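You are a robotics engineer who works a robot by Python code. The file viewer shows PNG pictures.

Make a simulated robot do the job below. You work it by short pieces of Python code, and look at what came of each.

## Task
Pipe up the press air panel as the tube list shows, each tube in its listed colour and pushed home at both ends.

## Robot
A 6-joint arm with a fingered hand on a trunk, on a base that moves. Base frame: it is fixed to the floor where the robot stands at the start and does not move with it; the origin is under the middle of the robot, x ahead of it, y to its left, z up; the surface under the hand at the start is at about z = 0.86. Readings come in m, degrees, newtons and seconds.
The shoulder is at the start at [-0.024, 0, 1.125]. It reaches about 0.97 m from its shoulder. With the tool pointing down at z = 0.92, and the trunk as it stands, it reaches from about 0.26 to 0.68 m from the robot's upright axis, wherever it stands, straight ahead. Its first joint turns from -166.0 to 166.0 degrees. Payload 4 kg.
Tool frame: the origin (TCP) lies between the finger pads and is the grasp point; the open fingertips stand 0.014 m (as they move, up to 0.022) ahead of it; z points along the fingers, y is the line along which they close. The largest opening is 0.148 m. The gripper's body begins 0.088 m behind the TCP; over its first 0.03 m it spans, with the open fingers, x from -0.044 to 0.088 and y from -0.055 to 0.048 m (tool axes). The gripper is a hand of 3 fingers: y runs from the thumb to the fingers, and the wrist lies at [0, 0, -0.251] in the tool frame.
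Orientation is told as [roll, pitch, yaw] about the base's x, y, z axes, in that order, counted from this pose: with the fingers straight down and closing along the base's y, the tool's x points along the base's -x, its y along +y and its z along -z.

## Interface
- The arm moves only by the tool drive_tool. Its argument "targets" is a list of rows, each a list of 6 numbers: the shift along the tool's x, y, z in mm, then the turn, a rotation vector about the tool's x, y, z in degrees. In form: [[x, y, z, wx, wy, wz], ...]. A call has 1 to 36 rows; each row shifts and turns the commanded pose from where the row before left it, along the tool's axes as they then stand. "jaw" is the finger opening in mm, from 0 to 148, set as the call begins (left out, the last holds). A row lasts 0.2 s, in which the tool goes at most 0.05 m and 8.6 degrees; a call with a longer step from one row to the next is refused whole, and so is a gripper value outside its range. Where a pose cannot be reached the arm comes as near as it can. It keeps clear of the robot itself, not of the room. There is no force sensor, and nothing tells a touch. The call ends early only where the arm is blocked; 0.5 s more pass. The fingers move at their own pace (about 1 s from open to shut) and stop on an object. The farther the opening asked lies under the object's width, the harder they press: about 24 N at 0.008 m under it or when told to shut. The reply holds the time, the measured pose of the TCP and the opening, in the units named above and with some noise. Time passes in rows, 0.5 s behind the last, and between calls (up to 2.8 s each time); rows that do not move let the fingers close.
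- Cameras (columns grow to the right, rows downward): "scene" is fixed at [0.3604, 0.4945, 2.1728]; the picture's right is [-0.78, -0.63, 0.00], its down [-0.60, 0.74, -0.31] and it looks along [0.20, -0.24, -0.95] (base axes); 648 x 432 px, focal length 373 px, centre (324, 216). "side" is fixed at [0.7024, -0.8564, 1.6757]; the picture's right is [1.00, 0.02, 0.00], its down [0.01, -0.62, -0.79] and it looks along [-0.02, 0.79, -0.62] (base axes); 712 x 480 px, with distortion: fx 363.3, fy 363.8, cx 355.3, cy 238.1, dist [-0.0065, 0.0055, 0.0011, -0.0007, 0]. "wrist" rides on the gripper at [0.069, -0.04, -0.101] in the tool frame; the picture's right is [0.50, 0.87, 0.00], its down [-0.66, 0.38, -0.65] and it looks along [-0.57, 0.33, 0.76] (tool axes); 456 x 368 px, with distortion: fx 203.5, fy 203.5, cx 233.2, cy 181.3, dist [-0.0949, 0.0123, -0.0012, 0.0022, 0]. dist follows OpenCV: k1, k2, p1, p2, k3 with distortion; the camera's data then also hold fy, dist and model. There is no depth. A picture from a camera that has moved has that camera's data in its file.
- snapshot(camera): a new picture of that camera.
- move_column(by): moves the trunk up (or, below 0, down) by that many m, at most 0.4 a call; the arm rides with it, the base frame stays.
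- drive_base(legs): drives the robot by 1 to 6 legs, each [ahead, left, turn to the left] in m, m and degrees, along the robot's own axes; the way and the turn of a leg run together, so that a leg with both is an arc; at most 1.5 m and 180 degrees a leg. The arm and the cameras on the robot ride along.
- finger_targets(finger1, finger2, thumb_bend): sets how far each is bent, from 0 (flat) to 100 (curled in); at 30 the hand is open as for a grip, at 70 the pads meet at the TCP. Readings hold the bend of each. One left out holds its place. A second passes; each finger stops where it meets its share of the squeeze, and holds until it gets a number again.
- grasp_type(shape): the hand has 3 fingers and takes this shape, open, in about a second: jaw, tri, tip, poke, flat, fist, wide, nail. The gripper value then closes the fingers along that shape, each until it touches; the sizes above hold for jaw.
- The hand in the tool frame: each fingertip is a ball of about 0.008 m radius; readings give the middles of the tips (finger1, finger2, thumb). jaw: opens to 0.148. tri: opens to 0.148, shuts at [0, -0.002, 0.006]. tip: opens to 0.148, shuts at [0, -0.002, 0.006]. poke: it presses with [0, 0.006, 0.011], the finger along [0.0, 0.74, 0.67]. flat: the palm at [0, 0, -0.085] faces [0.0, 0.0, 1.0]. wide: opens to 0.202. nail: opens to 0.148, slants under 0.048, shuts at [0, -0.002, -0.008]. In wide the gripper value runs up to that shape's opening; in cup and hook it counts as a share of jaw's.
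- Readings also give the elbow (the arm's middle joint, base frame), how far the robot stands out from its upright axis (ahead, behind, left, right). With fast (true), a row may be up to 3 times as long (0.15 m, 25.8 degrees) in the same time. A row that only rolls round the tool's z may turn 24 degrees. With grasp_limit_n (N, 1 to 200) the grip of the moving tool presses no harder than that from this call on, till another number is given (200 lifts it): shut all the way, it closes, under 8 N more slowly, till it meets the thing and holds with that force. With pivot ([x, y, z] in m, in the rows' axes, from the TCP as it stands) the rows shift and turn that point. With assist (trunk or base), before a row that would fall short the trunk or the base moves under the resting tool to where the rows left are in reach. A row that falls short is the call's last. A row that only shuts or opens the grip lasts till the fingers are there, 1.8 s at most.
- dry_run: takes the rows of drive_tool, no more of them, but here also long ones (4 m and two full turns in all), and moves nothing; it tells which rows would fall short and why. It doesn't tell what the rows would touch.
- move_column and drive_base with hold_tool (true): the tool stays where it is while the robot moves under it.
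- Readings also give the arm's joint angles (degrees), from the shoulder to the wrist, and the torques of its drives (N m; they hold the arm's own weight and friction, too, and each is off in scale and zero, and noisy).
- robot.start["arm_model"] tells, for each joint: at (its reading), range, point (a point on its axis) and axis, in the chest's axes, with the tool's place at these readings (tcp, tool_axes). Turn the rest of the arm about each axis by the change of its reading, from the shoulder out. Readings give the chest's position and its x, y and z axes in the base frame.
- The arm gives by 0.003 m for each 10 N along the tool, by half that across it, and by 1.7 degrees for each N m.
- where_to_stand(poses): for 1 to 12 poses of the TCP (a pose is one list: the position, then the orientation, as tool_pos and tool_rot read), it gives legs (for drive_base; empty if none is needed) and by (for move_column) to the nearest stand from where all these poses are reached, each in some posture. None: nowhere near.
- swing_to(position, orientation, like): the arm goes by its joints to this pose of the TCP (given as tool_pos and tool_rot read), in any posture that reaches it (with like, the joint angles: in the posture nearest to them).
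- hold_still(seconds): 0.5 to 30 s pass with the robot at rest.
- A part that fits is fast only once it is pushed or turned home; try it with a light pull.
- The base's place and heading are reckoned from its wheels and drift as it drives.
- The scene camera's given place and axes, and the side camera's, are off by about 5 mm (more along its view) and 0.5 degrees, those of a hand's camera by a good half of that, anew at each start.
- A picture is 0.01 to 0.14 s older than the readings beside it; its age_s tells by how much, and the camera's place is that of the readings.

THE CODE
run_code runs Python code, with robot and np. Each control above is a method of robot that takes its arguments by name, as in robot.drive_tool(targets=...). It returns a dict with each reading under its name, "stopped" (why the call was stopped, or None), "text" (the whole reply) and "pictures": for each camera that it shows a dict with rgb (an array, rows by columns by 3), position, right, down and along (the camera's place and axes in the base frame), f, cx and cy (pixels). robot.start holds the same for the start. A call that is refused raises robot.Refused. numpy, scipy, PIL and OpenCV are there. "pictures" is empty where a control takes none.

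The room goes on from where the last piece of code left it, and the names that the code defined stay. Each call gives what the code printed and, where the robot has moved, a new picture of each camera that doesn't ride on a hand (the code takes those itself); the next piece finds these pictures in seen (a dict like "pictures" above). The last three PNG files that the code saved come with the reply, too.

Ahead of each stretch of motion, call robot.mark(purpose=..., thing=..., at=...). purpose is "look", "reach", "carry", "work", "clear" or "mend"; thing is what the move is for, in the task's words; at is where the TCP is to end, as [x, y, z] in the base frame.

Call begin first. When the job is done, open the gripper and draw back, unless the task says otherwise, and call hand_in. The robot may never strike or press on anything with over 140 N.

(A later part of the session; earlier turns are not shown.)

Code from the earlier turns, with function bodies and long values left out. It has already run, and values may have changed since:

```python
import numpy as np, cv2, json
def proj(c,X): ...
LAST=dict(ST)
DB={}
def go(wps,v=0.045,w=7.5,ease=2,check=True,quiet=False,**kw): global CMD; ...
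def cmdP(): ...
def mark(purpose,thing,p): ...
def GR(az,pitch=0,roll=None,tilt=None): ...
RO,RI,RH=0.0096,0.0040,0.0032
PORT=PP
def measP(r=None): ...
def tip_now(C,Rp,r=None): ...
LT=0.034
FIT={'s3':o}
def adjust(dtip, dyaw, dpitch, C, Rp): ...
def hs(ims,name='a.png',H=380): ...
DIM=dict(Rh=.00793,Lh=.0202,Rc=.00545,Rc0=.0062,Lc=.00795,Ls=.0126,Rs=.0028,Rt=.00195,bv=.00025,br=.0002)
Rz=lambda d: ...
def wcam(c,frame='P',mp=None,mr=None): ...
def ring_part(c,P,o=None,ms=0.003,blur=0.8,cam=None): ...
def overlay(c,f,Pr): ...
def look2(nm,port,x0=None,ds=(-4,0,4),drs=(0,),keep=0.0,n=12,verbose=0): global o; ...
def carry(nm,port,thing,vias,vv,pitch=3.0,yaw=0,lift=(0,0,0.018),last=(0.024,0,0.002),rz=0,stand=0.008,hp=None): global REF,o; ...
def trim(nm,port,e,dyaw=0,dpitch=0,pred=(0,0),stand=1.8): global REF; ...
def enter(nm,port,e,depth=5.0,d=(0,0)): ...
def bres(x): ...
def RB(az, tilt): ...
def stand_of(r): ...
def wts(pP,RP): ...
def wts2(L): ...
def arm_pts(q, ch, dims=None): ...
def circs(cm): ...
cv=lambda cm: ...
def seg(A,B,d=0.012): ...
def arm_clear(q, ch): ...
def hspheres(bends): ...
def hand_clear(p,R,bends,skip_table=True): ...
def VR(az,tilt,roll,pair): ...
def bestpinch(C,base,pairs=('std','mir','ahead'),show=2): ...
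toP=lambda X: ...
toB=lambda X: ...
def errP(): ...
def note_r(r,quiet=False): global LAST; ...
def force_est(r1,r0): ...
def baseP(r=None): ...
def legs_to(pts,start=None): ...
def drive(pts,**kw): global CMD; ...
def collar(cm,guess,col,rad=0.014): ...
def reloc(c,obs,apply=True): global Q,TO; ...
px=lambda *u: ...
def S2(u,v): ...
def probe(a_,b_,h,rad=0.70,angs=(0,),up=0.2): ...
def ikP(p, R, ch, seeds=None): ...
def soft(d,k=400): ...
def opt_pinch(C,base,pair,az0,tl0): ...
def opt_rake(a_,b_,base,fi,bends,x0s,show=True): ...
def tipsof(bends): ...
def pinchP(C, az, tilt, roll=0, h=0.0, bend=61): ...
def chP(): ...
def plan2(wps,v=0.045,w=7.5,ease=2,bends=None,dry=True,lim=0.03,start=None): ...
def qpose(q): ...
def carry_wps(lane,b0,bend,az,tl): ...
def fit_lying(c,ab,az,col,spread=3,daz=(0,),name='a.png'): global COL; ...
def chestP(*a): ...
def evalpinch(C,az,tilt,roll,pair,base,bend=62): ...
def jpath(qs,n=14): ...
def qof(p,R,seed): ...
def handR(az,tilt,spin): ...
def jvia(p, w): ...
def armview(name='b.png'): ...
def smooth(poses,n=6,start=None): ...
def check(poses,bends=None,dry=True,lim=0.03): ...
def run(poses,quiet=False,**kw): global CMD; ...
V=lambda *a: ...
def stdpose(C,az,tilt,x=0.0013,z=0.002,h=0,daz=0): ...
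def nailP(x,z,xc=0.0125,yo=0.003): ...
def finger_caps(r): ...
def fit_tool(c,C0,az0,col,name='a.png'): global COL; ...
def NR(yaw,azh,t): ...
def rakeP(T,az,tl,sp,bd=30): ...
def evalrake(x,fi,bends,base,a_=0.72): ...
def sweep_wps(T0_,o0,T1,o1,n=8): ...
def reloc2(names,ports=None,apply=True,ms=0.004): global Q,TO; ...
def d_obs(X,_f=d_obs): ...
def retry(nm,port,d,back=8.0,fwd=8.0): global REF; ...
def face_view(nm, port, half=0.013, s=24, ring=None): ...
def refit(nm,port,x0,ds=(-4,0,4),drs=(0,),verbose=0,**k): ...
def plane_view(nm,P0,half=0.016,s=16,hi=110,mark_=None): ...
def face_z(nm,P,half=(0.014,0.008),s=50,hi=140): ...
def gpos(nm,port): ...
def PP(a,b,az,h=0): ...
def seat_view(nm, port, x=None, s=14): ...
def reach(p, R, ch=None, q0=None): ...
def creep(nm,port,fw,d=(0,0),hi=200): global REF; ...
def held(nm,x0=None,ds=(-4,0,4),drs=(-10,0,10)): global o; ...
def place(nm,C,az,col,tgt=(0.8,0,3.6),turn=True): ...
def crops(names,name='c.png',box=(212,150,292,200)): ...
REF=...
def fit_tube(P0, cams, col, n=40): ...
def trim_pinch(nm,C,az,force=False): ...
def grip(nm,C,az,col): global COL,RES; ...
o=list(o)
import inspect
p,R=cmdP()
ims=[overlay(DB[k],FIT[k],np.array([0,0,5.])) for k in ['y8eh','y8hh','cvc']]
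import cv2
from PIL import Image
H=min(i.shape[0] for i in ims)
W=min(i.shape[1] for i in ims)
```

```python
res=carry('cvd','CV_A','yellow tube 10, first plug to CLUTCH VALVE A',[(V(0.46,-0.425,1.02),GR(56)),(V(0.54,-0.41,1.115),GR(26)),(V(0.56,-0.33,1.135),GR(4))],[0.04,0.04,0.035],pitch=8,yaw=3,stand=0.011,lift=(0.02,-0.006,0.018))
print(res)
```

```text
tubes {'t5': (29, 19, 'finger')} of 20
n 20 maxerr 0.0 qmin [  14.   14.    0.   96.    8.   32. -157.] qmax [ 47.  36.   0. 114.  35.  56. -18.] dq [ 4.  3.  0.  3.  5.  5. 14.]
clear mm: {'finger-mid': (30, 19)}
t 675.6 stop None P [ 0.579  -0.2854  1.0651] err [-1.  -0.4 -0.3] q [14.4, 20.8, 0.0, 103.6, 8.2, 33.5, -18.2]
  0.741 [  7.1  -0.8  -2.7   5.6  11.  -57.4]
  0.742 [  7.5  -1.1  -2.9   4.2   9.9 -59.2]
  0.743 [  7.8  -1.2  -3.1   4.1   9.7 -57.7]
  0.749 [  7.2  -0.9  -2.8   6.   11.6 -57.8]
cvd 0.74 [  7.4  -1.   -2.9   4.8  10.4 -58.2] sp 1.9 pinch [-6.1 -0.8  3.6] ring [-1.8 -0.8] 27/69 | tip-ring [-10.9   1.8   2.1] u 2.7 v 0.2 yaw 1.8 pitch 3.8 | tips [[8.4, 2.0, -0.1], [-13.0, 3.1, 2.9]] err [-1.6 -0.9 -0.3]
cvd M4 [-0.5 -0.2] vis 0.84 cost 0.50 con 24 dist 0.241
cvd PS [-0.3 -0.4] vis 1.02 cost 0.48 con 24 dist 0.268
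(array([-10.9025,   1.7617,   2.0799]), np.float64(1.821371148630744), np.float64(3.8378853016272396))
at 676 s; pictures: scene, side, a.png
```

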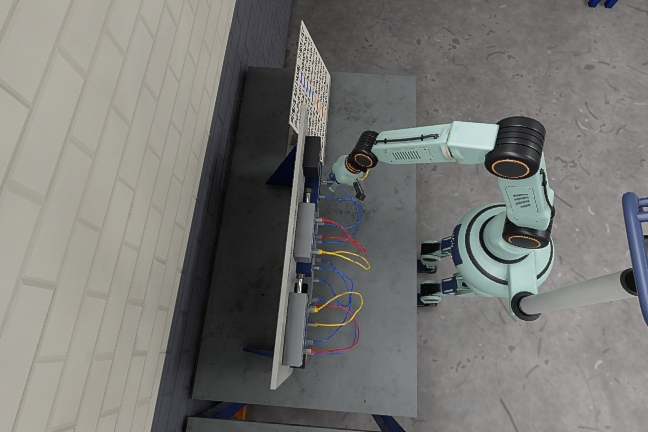

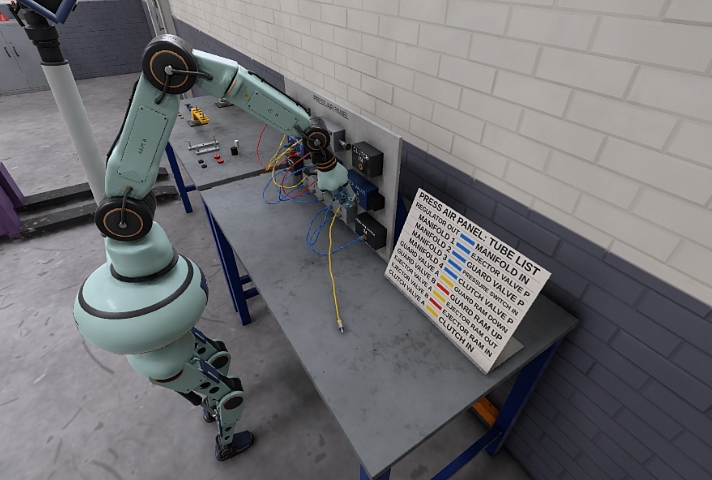

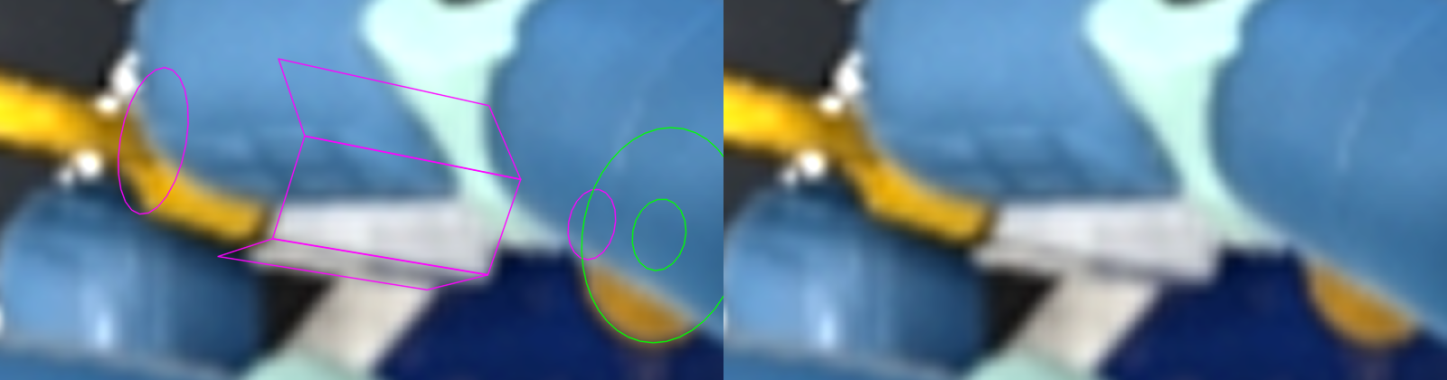

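```python
e,yw,pt=res
mark('work','yellow tube 10 into CLUTCH VALVE A',cmdP()[0]+[0.026,-0.002,-0.002])
e,yw,pt,i1=trim('cve','CV_A',e,0,0,(0,0),stand=2.8)
Pr=gpos('cve','CV_A');J,I=face_z('cve',Pr,hi=220);hs([i1,J],H=300)
```

```text
cve 0.71 [  7.5  -0.9  -3.1   3.9   9.9 -56.4] sp 0.5 pinch [-6.2 -0.9  3.6] ring [-1.7 -0.7] 64/54 | tip-ring [-2.9 -0.4 -1.3] u -1.2 v -0.6 yaw 1.3 pitch 3.5 | tips [[8.4, 2.0, -0.1], [-13.0, 3.1, 2.9]] err [-1.8 -0.6 -0.6]
  G-ring [-43.2  -2.1  -0.1] u -1.5 v 1.4 TCP [ 586.33 -287.64 1062.1 ]
at 677 s; pictures: scene, side, a.png
```

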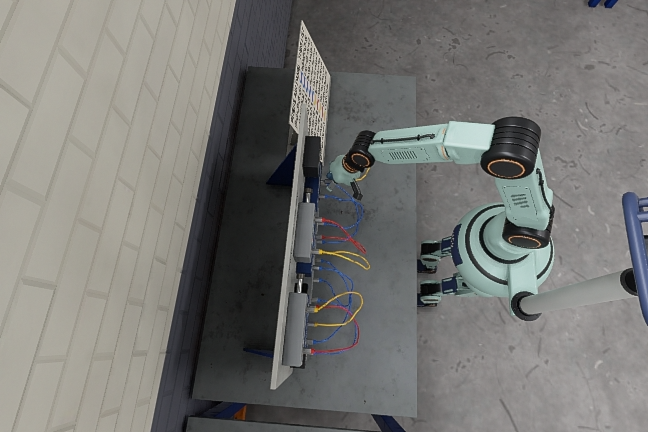

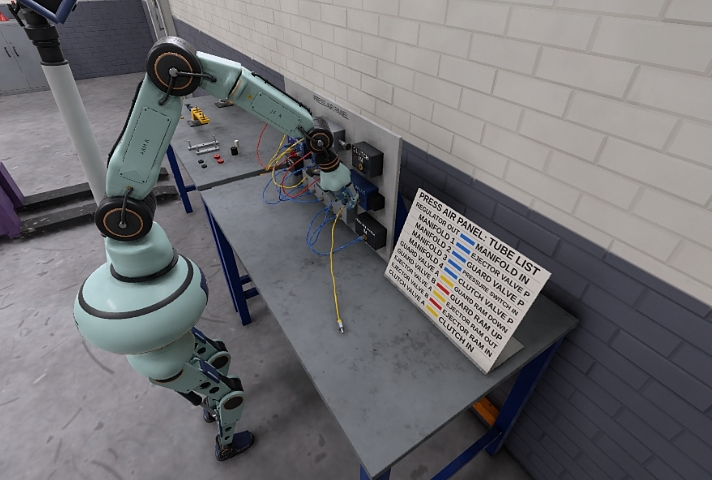

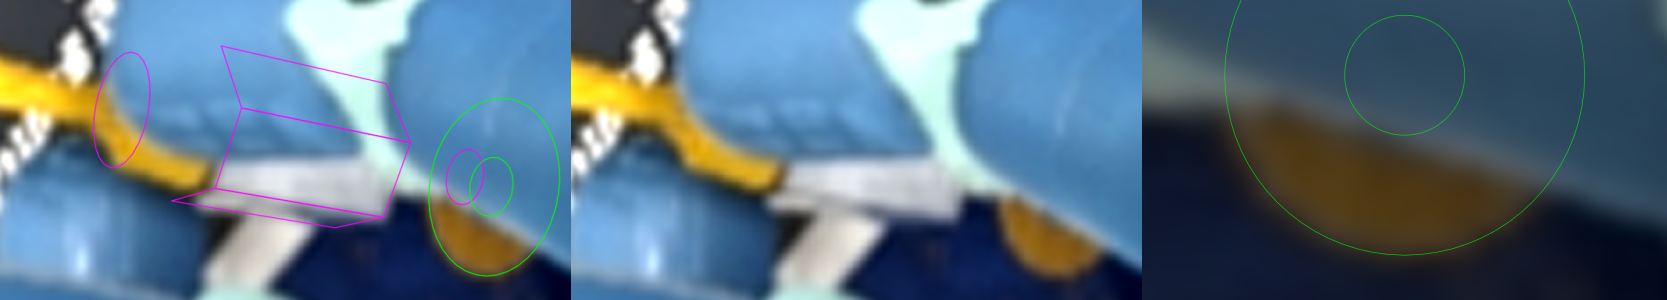

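```python
e=creep('cvf','CV_A',2.4,(0.0,0.8))
```

```text
F [ 0.6 -0.6 -0.2]
cvf 0.61 [  7.7  -0.6  -2.8   7.8  12.5 -57. ] sp 1.4 pinch [-5.8 -0.8  4.1] ring [-1.8 -1. ] 61/40 | tip-ring [0.5 0.5 0.6] u 0.8 v 0.1 yaw 3.7 pitch 5.3 | tips [[8.4, 2.0, -0.1], [-12.6, 4.3, 2.4]] err [-0.8 -1.6 -1. ]
  G-ring [-39.3  -2.8   1. ] u -1.3 v 2.7 TCP [ 589.71 -288.57 1062.44]
at 678 s; pictures: scene, side, a.png
```

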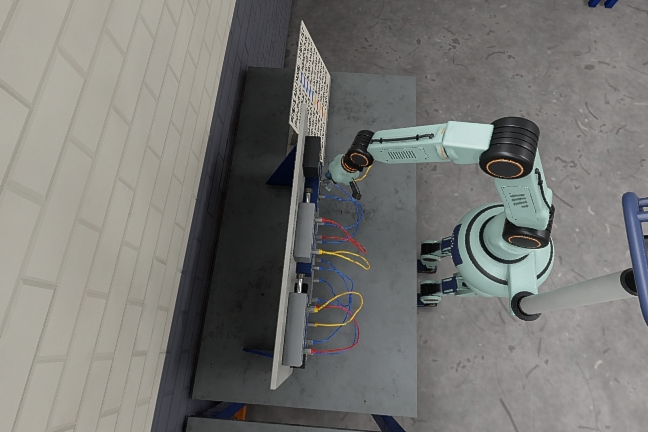

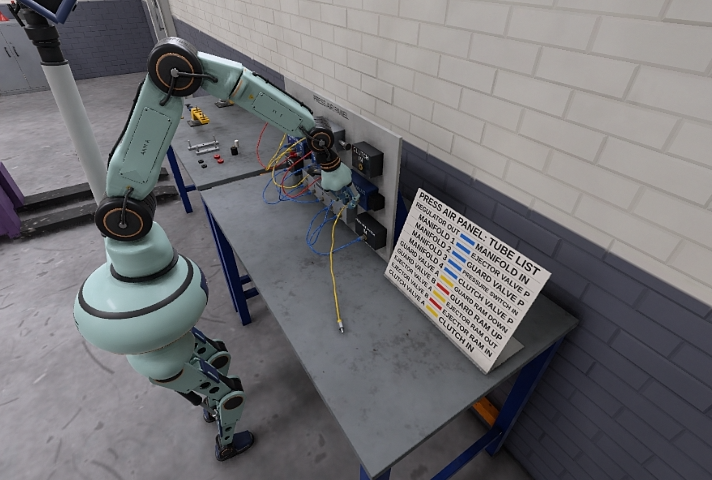

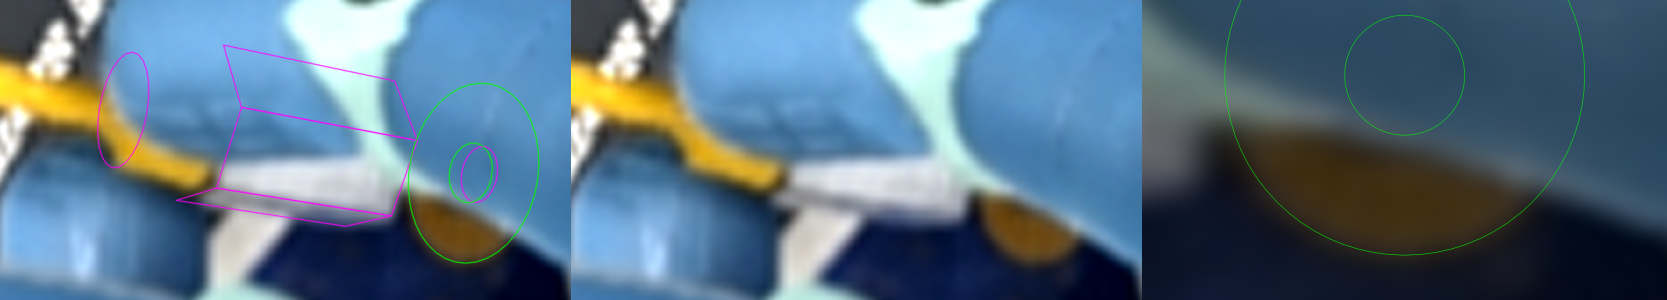

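```python
def same(names,box=(215,150,345,215),s=10):
    out=[]
    for k in names:
        I=DB[k]['rgb'][box[1]:box[3],box[0]:box[2]].astype(np.float32)
        J=cv2.resize(I,None,fx=s,fy=s,interpolation=cv2.INTER_LANCZOS4);J=np.ascontiguousarray(np.clip(J,0,255).astype(np.uint8))
        for x in range(0,J.shape[1],100):cv2.line(J,(x,0),(x,J.shape[0]),(0,255,0),1)
        for y in range(0,J.shape[0],100):cv2.line(J,(0,y),(J.shape[1],y),(0,255,0),1)
        cv2.putText(J,k,(5,25),0,0.8,(255,255,0),2);out.append(J)
    Image.fromarray(np.vstack(out)).save('a.png')
t=wcam(DB['cvf'],'T');print(proj(t,o[3]))
same(['cvd','cve','cvf'],box=(180,160,290,200),s=12)
```

```text
[[241.0912 172.7394]]
at 678 s; pictures: a.png
```

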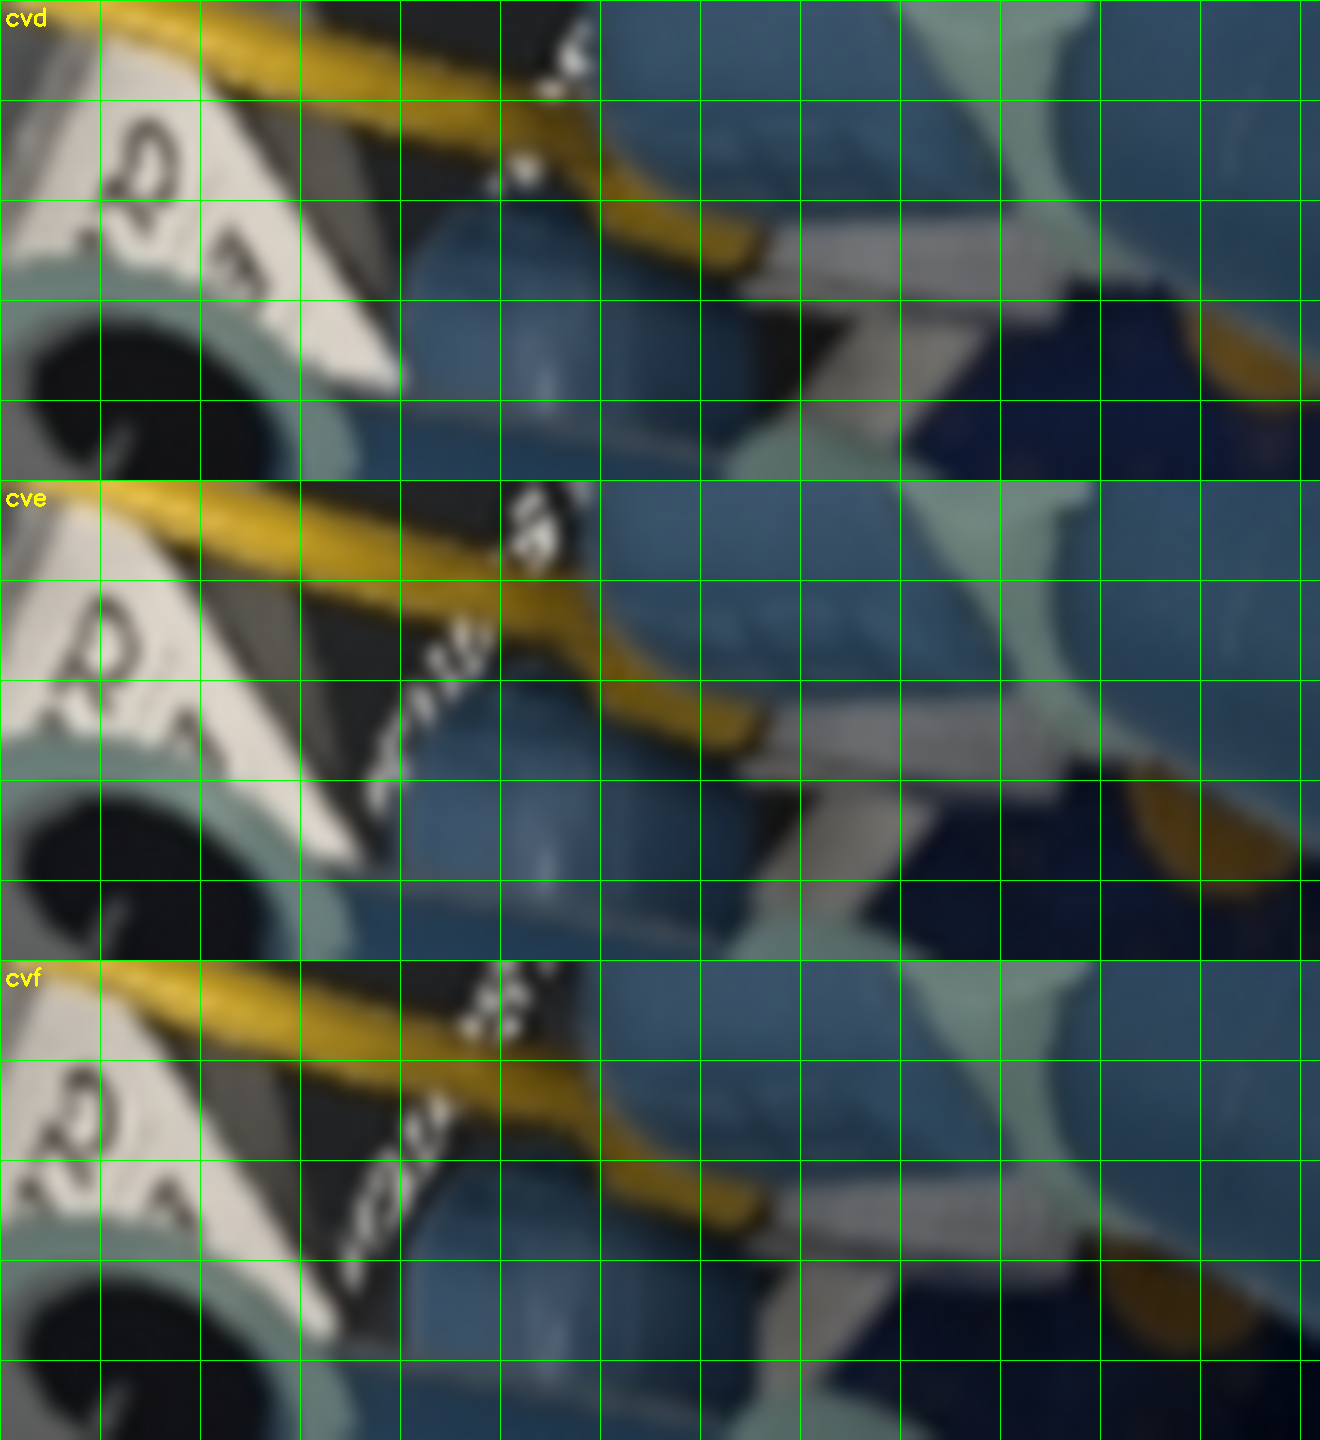

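```python
e,yw,pt,i1=enter('cvg','CV_A',e,depth=4.0,d=(-0.3,-0.4));hs([i1],H=330)
```

```text
F [2.8 0.3 0.3]
cvg 0.74 [  6.6  -0.6  -3.1   6.   11.5 -55.3] sp 0.7 pinch [-6.6 -1.4  4.4] ring [-0.8 -1.1] 59/40 | tip-ring [1.7 0.3 0. ] u 0.2 v -0.2 yaw 3.0 pitch 4.9 | tips [[7.3, -0.1, -1.1], [-12.5, 3.0, 1.9]] err [-3.1 -0.2 -0.9]
at 679 s; pictures: scene, side, a.png
```

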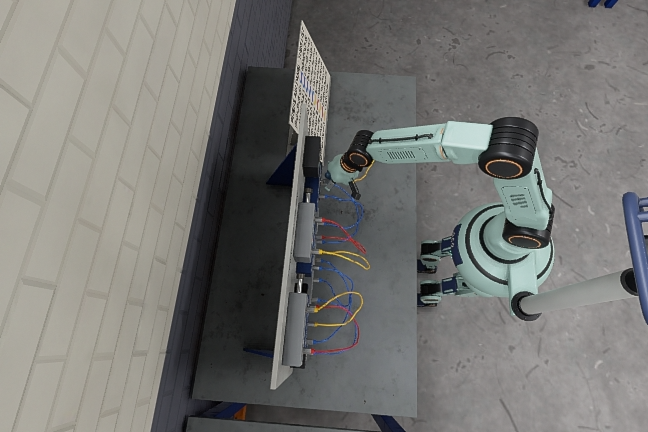

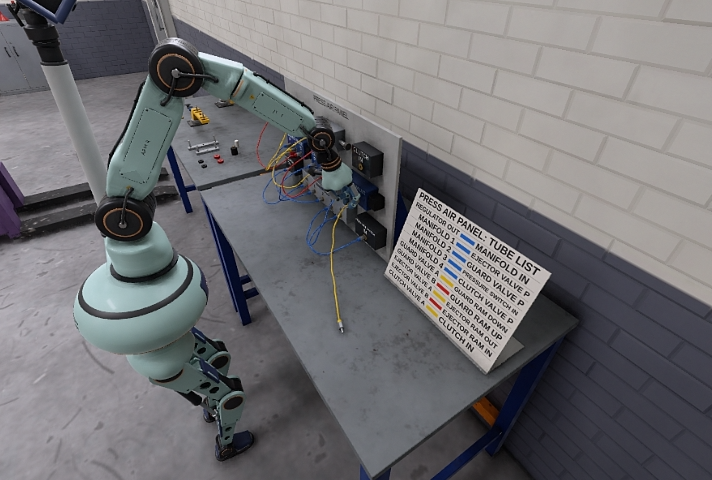

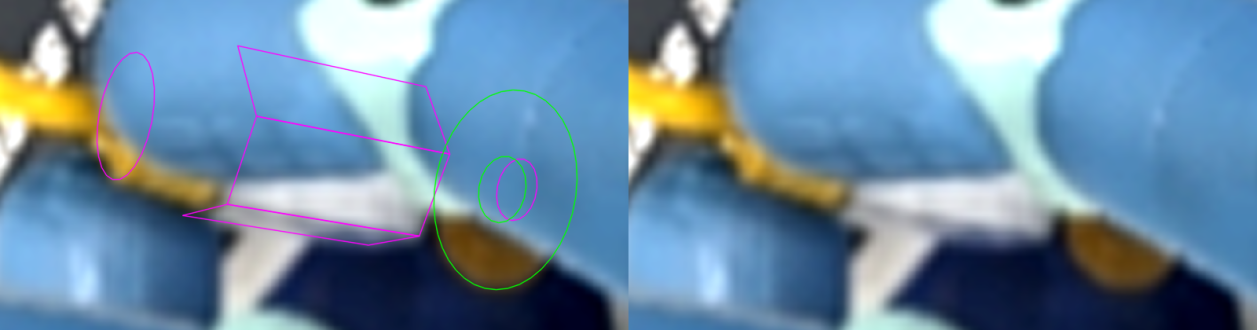

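```python
p,R=cmdP()
go([(p+[0.0025,-0.0002,-0.0001],R)],v=0.003,ease=1,quiet=True);print('F',np.round(force_est(LAST,REF),1))
e,yw,pt,i1=look2('cvh','CV_A',ds=(-3,0,3))
same(['cvf','cvg','cvh'],box=(190,160,300,200),s=12)
```

```text
F [ 4.  -0.3  0.6]
cvh 0.78 [  6.5  -0.8  -3.3   5.2  10.2 -54.8] sp 4.1 pinch [-6.8 -0.9  4.2] ring [-1.7 -0.6] 64/38 | tip-ring [ 2.7 -0.7 -1.1] u -1.3 v -0.3 yaw 2.3 pitch 3.6 | tips [[7.9, -0.8, -0.8], [-12.5, 3.0, 1.9]] err [-4.5 -1.3 -0.4]
at 679 s; pictures: scene, side, a.png
```

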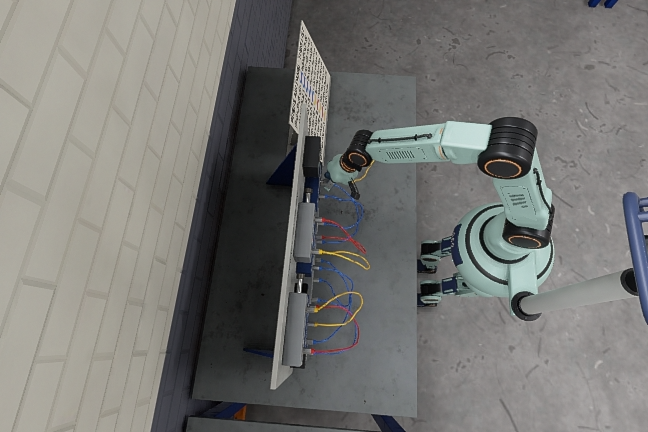

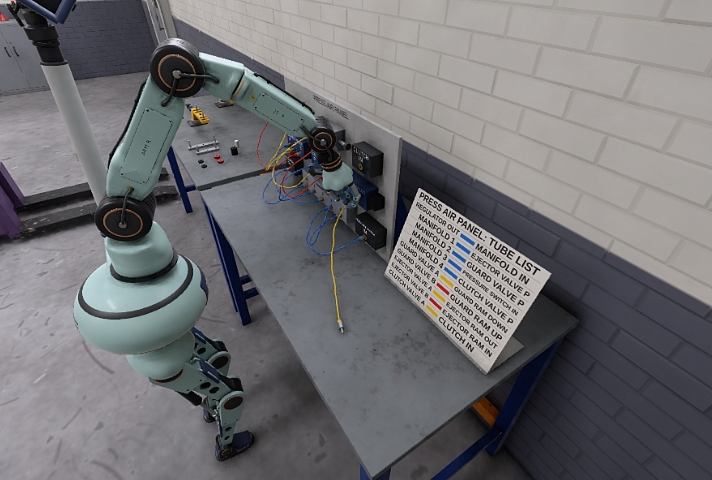

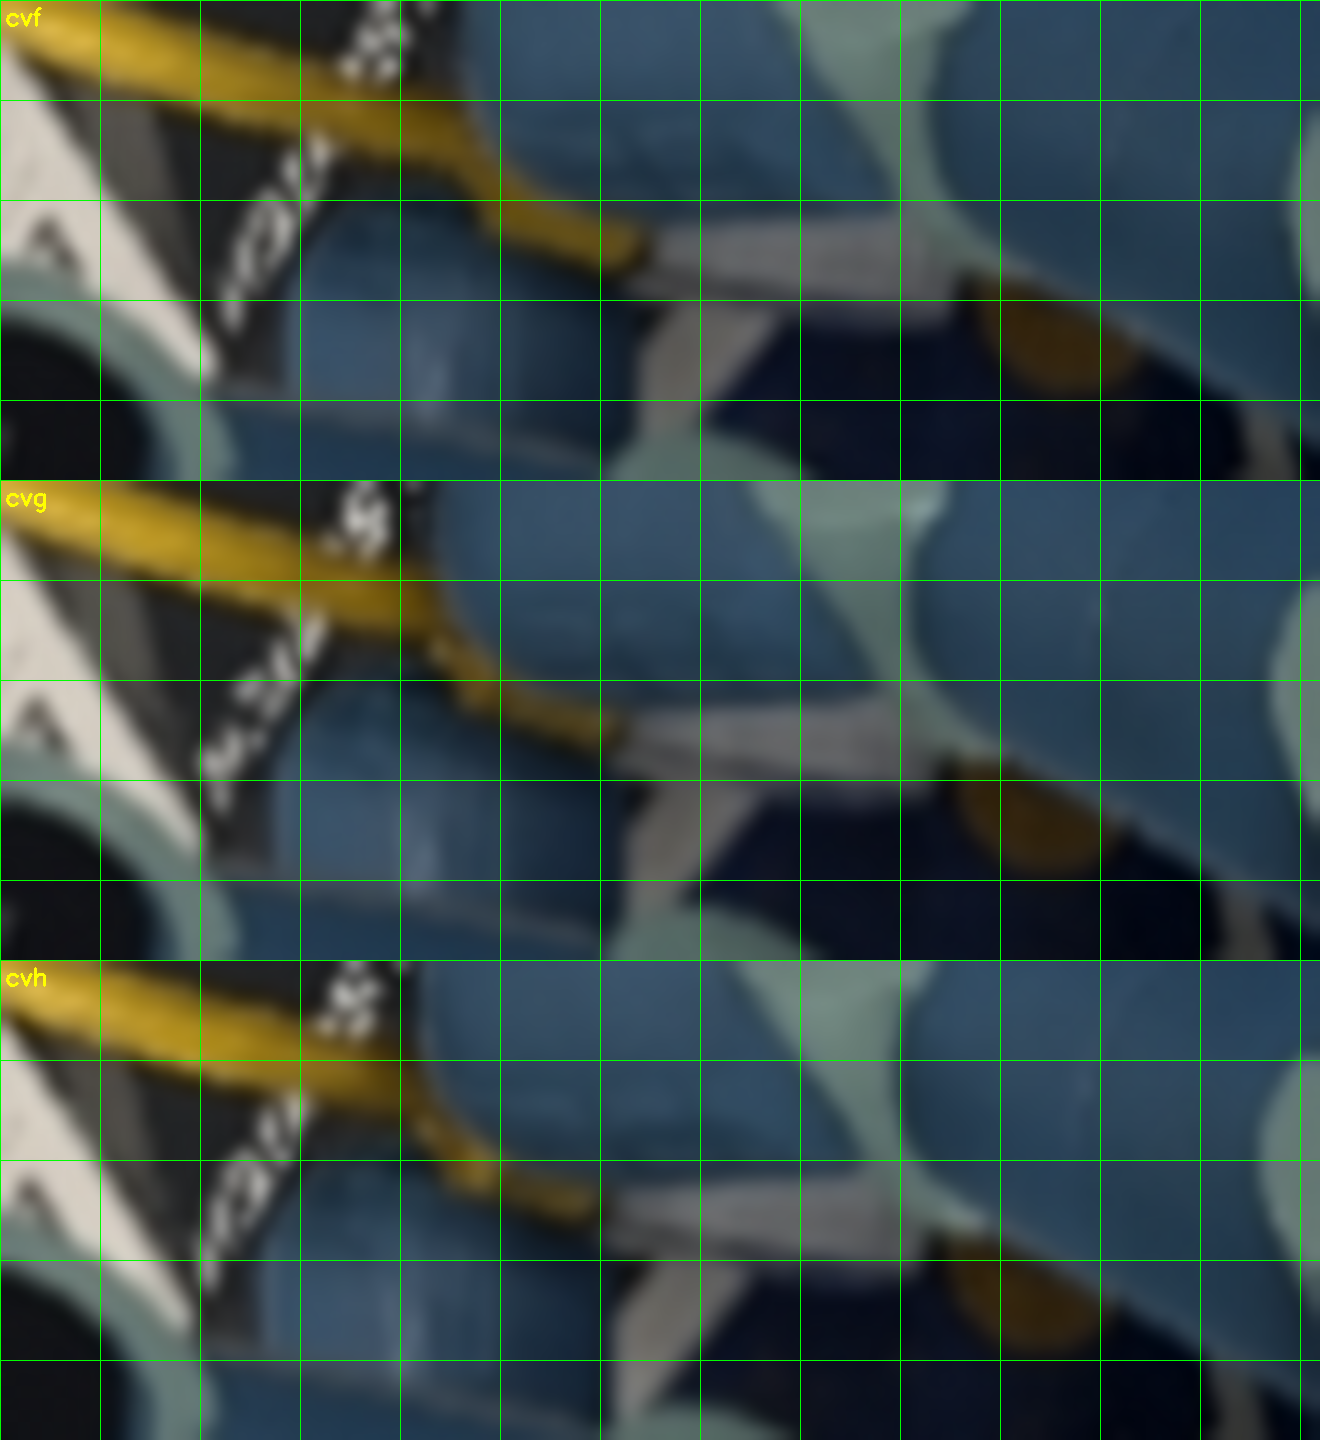

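```python
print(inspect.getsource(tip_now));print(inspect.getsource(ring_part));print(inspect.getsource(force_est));print(DIM,RO,RH,LT)
cw=wcam(DB['cvh']);print({k:type(v) for k,v in cw.items()})
rows=[];ref=None
for k,f in FIT.items():
    if k not in DB:continue
    c=DB[k];r=c['r'];pm,Rm=measP(r)
    try:t=pm+Rm@(f[3]+f[4][:,0]*LT)
    except Exception as ex:continue
    pk=min(PORT,key=lambda q:np.linalg.norm(PORT[q]-t))
    if np.linalg.norm(PORT[pk]-t)>0.02 or r['time']<330:continue
    rg=ring_part(c,PORT[pk],f);e_=(t-rg['P'])*1e3
    if e_[0]<-1.8 or ref is None:ref=r
    d=Rm@f[4][:,0];u=(e_[1]+e_[2])/1.414
    print('%-6s %-7s t%.0f'%(k,pk,r['time']),np.round(e_,1),'u %.1f v %.1f w %.1f'%(u,(e_[2]-e_[1])/1.414,u+1.27*e_[0]),'F',np.round(force_est(r,ref),1),'ty',np.round(np.array(r['fingertips'][:2])[:,1]*1e3,1),'yw %.0f pt %.0f'%(np.degrees(np.arctan2(d[1],d[0])),np.degrees(np.arcsin(d[2]))))
```

```text
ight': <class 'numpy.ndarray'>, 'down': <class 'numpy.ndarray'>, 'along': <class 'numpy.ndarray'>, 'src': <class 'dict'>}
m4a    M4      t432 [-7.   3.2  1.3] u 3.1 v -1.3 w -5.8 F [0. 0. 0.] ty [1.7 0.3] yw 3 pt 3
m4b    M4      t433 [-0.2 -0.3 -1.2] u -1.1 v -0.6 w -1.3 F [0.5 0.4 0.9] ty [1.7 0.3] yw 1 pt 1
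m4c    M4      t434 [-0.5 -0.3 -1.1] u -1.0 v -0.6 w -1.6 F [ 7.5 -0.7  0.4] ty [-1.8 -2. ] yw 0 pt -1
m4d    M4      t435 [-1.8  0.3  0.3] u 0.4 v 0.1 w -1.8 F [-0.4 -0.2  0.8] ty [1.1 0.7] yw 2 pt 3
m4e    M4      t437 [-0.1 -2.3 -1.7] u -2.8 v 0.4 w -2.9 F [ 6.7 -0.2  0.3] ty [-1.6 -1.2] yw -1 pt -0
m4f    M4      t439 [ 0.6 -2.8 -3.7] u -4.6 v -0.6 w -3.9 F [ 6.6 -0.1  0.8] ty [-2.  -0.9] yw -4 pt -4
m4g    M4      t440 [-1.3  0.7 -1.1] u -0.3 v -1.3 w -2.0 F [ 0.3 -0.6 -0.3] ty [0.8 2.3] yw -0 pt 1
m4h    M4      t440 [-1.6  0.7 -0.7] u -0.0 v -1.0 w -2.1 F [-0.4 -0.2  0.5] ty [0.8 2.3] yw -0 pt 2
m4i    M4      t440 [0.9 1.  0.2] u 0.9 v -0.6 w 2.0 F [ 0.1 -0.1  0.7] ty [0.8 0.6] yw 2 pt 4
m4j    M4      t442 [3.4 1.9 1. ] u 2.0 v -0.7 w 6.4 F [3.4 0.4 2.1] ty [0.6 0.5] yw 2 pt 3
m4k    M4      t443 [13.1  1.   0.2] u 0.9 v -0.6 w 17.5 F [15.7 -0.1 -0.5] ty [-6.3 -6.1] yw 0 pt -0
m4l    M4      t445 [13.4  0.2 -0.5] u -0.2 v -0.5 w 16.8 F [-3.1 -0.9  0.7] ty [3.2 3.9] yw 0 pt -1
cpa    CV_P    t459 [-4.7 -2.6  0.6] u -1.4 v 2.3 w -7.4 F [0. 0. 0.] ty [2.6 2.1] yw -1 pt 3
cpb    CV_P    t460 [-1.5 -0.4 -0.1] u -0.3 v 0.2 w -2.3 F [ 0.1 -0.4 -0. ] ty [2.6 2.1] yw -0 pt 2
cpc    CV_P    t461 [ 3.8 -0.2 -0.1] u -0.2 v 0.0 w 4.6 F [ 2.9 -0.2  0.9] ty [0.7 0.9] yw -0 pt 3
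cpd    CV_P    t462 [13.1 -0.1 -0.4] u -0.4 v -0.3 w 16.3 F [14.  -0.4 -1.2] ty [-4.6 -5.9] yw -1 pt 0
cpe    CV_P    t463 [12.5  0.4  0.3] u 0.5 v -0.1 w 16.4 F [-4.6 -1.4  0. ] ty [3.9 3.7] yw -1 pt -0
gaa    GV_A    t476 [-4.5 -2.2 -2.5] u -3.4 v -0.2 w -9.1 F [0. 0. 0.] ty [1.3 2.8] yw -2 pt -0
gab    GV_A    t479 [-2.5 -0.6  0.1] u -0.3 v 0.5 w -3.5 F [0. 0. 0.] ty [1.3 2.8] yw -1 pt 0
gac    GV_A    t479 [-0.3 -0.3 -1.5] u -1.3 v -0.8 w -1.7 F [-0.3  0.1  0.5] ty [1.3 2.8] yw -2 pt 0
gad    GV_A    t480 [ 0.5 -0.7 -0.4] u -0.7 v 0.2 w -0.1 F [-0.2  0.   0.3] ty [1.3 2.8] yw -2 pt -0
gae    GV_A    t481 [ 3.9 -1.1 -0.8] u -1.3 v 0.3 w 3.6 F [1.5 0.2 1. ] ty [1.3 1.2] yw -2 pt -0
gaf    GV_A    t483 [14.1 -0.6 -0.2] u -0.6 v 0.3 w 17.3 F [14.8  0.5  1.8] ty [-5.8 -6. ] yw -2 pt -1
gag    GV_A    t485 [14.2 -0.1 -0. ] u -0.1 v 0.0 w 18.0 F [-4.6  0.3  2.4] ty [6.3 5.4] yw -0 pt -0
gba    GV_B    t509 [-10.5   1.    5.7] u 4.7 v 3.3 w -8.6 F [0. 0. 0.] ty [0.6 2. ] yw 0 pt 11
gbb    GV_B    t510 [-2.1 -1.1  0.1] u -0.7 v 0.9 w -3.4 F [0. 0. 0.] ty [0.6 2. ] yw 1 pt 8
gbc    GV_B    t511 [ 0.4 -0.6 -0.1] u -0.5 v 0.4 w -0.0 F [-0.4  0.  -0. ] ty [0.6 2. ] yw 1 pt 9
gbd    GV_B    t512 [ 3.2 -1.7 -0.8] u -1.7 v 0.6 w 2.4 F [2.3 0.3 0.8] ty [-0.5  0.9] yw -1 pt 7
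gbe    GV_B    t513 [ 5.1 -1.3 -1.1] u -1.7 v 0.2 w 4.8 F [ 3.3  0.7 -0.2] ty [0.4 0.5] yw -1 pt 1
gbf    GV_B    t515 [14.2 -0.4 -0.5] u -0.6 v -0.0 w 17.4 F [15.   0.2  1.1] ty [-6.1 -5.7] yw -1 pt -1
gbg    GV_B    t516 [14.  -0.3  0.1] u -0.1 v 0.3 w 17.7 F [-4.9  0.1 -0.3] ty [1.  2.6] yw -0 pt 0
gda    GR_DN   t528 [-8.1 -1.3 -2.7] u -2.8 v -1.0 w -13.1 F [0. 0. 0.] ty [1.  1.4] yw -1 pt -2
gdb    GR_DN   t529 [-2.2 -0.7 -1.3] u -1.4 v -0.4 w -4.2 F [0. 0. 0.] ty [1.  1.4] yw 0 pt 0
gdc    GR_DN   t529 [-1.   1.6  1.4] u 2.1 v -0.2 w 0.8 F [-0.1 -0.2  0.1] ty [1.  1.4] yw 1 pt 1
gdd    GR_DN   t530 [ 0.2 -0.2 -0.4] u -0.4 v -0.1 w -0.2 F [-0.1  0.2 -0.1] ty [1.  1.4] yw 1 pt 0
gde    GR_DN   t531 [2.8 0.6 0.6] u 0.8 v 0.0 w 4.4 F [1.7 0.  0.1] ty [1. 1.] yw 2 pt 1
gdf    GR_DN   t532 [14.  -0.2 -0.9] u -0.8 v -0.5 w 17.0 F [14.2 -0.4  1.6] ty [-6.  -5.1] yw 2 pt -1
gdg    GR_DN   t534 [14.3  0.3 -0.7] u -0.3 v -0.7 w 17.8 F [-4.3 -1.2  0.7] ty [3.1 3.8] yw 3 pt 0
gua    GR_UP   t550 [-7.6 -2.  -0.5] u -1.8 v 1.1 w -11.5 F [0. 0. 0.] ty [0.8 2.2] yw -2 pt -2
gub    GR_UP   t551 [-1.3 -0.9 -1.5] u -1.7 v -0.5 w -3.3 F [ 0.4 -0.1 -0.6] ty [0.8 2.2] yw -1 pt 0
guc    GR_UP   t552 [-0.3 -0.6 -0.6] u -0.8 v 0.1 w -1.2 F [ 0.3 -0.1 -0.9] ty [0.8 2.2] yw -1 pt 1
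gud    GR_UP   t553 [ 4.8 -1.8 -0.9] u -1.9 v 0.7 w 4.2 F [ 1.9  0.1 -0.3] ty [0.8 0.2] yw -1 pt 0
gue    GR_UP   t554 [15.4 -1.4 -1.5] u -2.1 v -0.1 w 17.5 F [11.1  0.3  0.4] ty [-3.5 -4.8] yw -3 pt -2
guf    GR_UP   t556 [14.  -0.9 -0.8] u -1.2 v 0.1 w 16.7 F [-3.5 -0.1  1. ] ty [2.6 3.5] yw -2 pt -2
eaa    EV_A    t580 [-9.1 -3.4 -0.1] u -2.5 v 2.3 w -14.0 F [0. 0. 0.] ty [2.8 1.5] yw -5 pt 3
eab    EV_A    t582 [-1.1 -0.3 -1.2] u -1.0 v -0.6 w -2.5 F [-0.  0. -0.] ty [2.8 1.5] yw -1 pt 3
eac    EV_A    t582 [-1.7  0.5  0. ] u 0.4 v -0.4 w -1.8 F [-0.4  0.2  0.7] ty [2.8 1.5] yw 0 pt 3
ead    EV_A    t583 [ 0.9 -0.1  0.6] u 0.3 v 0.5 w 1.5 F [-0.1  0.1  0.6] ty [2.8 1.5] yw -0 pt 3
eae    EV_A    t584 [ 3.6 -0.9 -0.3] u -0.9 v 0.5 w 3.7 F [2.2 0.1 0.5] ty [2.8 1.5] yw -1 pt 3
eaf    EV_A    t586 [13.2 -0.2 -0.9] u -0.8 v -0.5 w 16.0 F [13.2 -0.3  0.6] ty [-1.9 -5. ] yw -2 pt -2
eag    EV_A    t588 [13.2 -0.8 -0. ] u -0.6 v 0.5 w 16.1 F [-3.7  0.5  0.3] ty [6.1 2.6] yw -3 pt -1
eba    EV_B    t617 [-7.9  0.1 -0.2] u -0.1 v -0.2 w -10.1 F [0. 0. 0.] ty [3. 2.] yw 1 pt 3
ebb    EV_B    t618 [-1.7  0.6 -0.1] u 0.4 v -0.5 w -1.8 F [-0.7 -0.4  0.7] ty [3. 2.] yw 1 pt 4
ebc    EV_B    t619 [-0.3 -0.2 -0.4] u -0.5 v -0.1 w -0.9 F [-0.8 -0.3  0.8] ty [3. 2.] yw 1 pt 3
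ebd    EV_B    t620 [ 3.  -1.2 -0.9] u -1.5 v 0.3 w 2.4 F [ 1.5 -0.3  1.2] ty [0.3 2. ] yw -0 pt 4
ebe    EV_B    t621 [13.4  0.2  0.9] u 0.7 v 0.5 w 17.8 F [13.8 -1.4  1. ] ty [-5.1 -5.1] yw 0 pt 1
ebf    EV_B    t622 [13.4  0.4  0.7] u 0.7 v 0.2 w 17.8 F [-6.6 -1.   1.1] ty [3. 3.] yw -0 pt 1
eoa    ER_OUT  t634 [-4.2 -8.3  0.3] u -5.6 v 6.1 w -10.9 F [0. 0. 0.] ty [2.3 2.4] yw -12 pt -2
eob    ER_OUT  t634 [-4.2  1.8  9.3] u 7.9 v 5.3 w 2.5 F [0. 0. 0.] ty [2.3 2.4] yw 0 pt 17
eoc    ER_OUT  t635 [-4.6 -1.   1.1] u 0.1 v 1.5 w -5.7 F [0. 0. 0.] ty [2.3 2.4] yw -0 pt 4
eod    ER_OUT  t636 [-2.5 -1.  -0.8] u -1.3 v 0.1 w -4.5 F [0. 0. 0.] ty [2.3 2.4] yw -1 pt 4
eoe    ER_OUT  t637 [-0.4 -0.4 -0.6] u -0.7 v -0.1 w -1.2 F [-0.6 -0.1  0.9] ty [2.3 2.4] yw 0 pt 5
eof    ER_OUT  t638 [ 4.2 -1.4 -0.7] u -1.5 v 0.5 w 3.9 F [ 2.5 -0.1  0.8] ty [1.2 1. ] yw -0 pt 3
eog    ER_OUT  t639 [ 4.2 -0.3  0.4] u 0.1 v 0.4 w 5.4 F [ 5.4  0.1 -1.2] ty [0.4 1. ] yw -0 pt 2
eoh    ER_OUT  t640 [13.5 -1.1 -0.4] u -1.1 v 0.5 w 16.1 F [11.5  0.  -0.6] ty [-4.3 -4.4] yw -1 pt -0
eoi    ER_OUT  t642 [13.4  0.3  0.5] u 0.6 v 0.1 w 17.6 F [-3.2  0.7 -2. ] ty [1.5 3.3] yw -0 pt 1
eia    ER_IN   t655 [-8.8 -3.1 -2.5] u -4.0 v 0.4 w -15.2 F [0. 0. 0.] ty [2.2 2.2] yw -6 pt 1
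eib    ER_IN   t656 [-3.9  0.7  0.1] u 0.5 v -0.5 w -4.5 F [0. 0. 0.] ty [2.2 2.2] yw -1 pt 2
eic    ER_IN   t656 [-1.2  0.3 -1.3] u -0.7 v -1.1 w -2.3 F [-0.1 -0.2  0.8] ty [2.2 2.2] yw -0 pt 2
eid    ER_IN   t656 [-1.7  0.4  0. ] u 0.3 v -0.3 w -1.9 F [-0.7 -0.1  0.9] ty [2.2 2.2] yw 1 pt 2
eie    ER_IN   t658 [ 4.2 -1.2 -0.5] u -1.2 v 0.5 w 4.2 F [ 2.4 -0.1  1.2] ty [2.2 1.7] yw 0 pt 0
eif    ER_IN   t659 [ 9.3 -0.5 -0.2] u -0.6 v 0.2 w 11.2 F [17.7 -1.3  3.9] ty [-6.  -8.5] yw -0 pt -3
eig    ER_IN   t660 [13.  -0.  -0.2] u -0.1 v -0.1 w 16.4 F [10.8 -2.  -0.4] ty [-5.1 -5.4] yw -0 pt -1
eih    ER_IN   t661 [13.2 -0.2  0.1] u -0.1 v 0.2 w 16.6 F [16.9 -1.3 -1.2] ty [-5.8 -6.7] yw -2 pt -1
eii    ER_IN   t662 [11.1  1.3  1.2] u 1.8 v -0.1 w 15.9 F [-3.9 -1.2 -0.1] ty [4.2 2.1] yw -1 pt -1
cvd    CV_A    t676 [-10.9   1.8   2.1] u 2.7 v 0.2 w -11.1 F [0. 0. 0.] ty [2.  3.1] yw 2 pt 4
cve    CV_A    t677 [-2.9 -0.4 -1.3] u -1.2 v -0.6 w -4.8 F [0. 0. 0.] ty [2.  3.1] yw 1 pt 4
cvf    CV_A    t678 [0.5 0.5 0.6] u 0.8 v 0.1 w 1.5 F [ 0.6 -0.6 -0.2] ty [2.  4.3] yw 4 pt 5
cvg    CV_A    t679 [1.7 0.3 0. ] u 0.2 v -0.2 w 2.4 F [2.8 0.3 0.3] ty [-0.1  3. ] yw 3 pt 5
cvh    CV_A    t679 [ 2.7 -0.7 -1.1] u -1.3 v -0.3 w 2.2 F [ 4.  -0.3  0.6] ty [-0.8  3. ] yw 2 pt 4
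at 679 s; pictures: none, as the robot has not moved
```

```python
p1,R1=adjust([0.0008,0.0002,0.0002],-2.5,-4.0,o[3],o[4])
print(p1-cmdP()[0])
go([(p1,R1)],v=0.002,w=1.5,ease=1,quiet=True);print('F',np.round(force_est(LAST,REF),1))
e,yw,pt,i1=look2('cvi','CV_A',ds=(-3,0,3));print('w',(e[1]+e[2])/1.414+1.27*e[0])
same(['cvf','cvh','cvi'],box=(190,160,300,200),s=12)
```

```text
[0.0011 0.002  0.0031]
F [2.1 0.2 1.8]
cvi 0.80 [  6.1  -1.4  -3.9   2.9   6.3 -60.8] sp 1.0 pinch [-6.9 -1.2  4.2] ring [-1.6 -1.4] 51/39 | tip-ring [ 3.8 -2.  -2.1] u -2.8 v -0.1 yaw -2.5 pitch -4.4 | tips [[7.9, -0.8, -0.8], [-13.8, 2.2, 2.0]] err [-3.6 -0.8  0.6]
w 1.9867476417267542
at 681 s; pictures: scene, side, a.png
```

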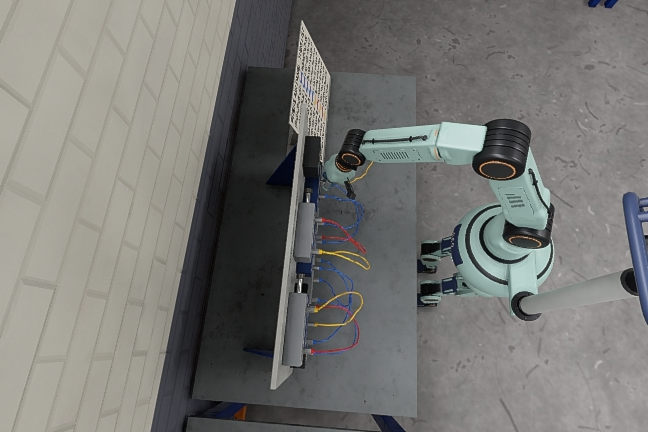

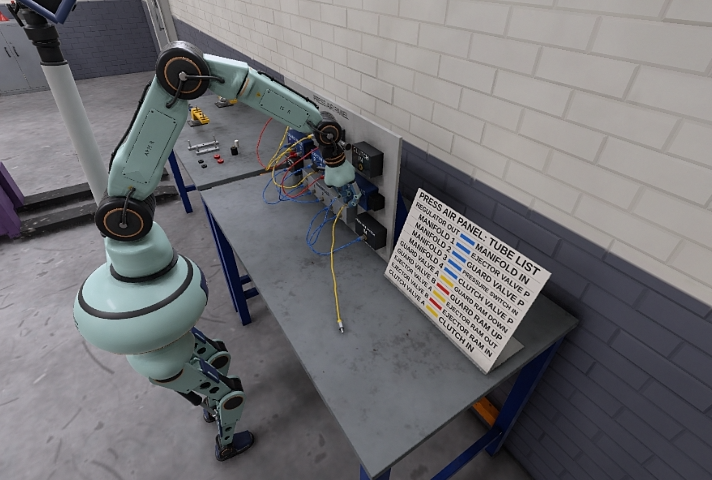

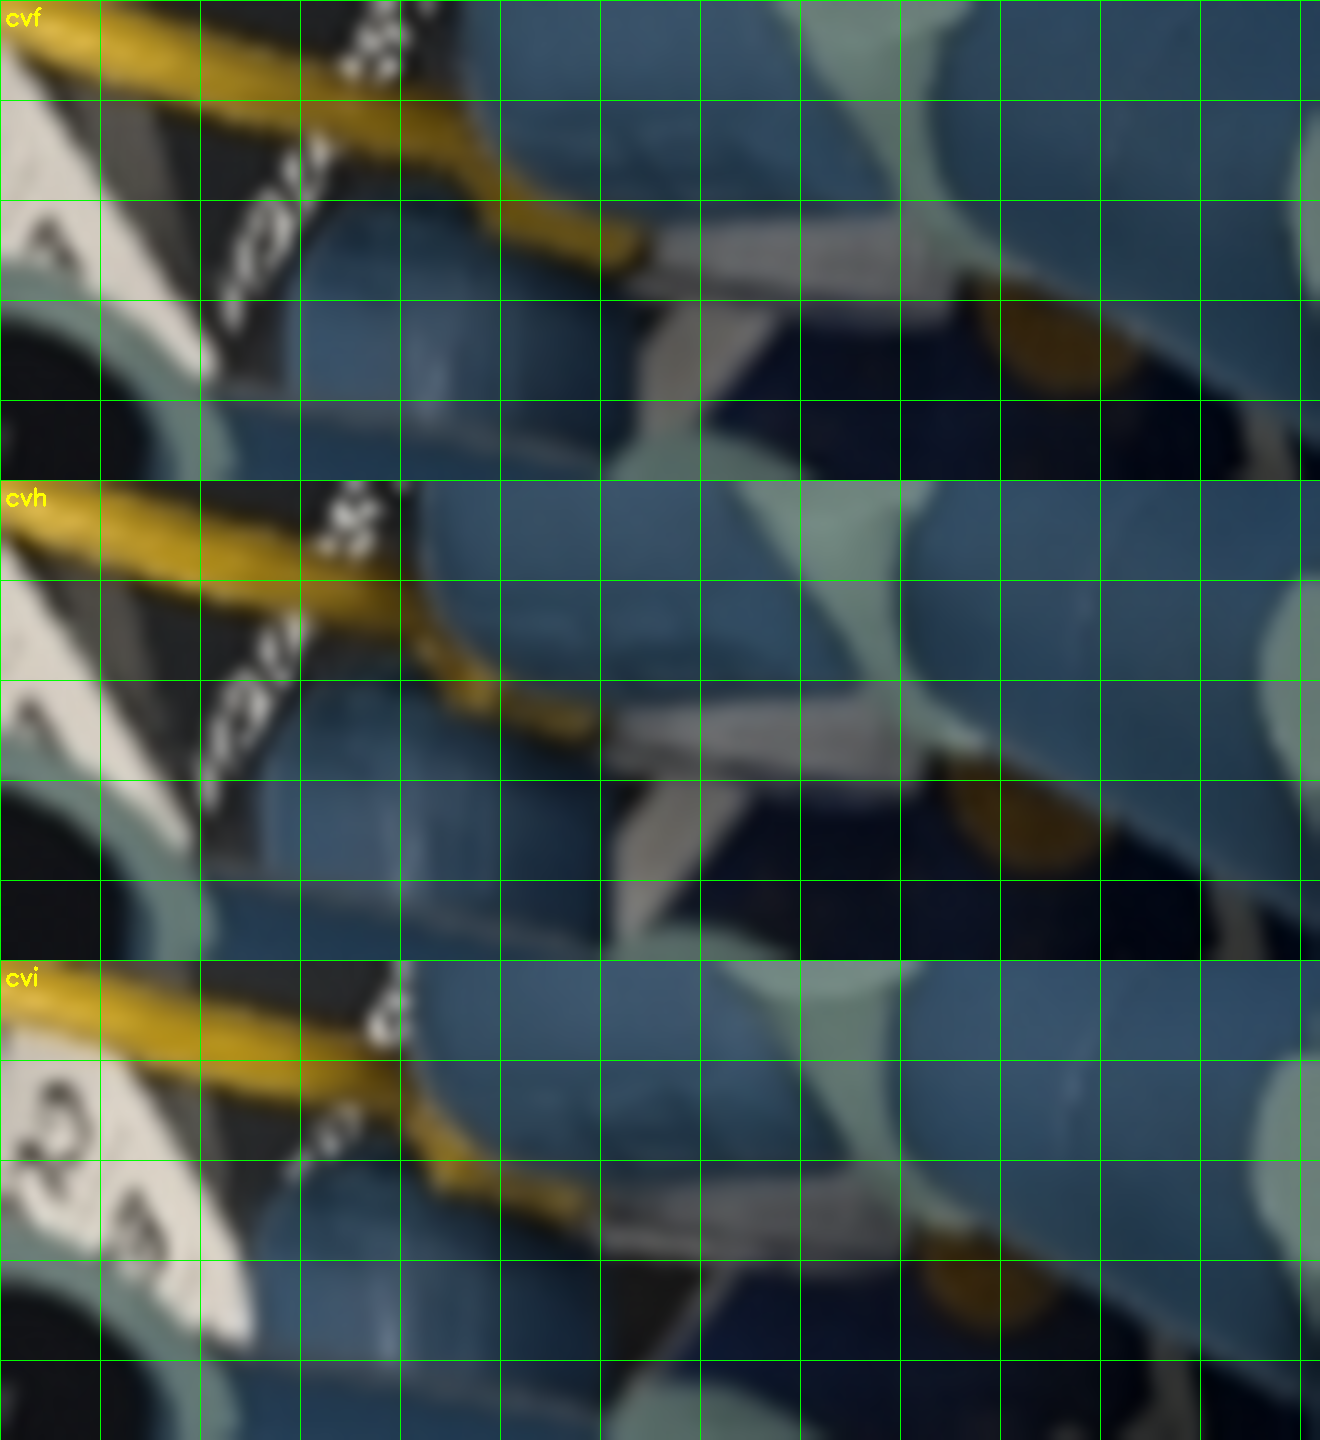

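```python
p,R=cmdP()
go([(p+[0.003,-0.0003,-0.0009],R)],v=0.003,ease=1,quiet=True);print('F',np.round(force_est(LAST,REF),1))
e,yw,pt,i1=look2('cvj','CV_A',ds=(-3,0,3,6),verbose=4);print('w',(e[1]+e[2])/1.414+1.27*e[0])
same(['cvh','cvi','cvj'],box=(190,160,300,200),s=12)
```

```text
F [ 4.9 -0.6  0.9]
  0.798 [  3.5  -1.2  -3.1   5.1   9.1 -60.2]
  0.801 [  3.7  -1.3  -3.3   5.8  10.2 -59.6]
  0.801 [  3.5  -1.2  -3.2   5.    8.8 -60.5]
  0.828 [  5.8  -1.8  -3.6  -0.1   3.2 -61. ]
cvj 0.80 [  4.1  -1.4  -3.3   4.    7.8 -60.3] sp 6.4 pinch [-5.8 -1.2  4.1] ring [-2.7 -0.9] 77/34 | tip-ring [ 4.4 -0.9 -2.1] u -2.1 v -0.8 yaw -1.4 pitch -2.9 | tips [[7.8, -1.9, -2.6], [-13.8, 2.2, 2.0]] err [-4.3 -1.4  0. ]
w 3.4830121992702665
at 681 s; pictures: scene, side, a.png
```

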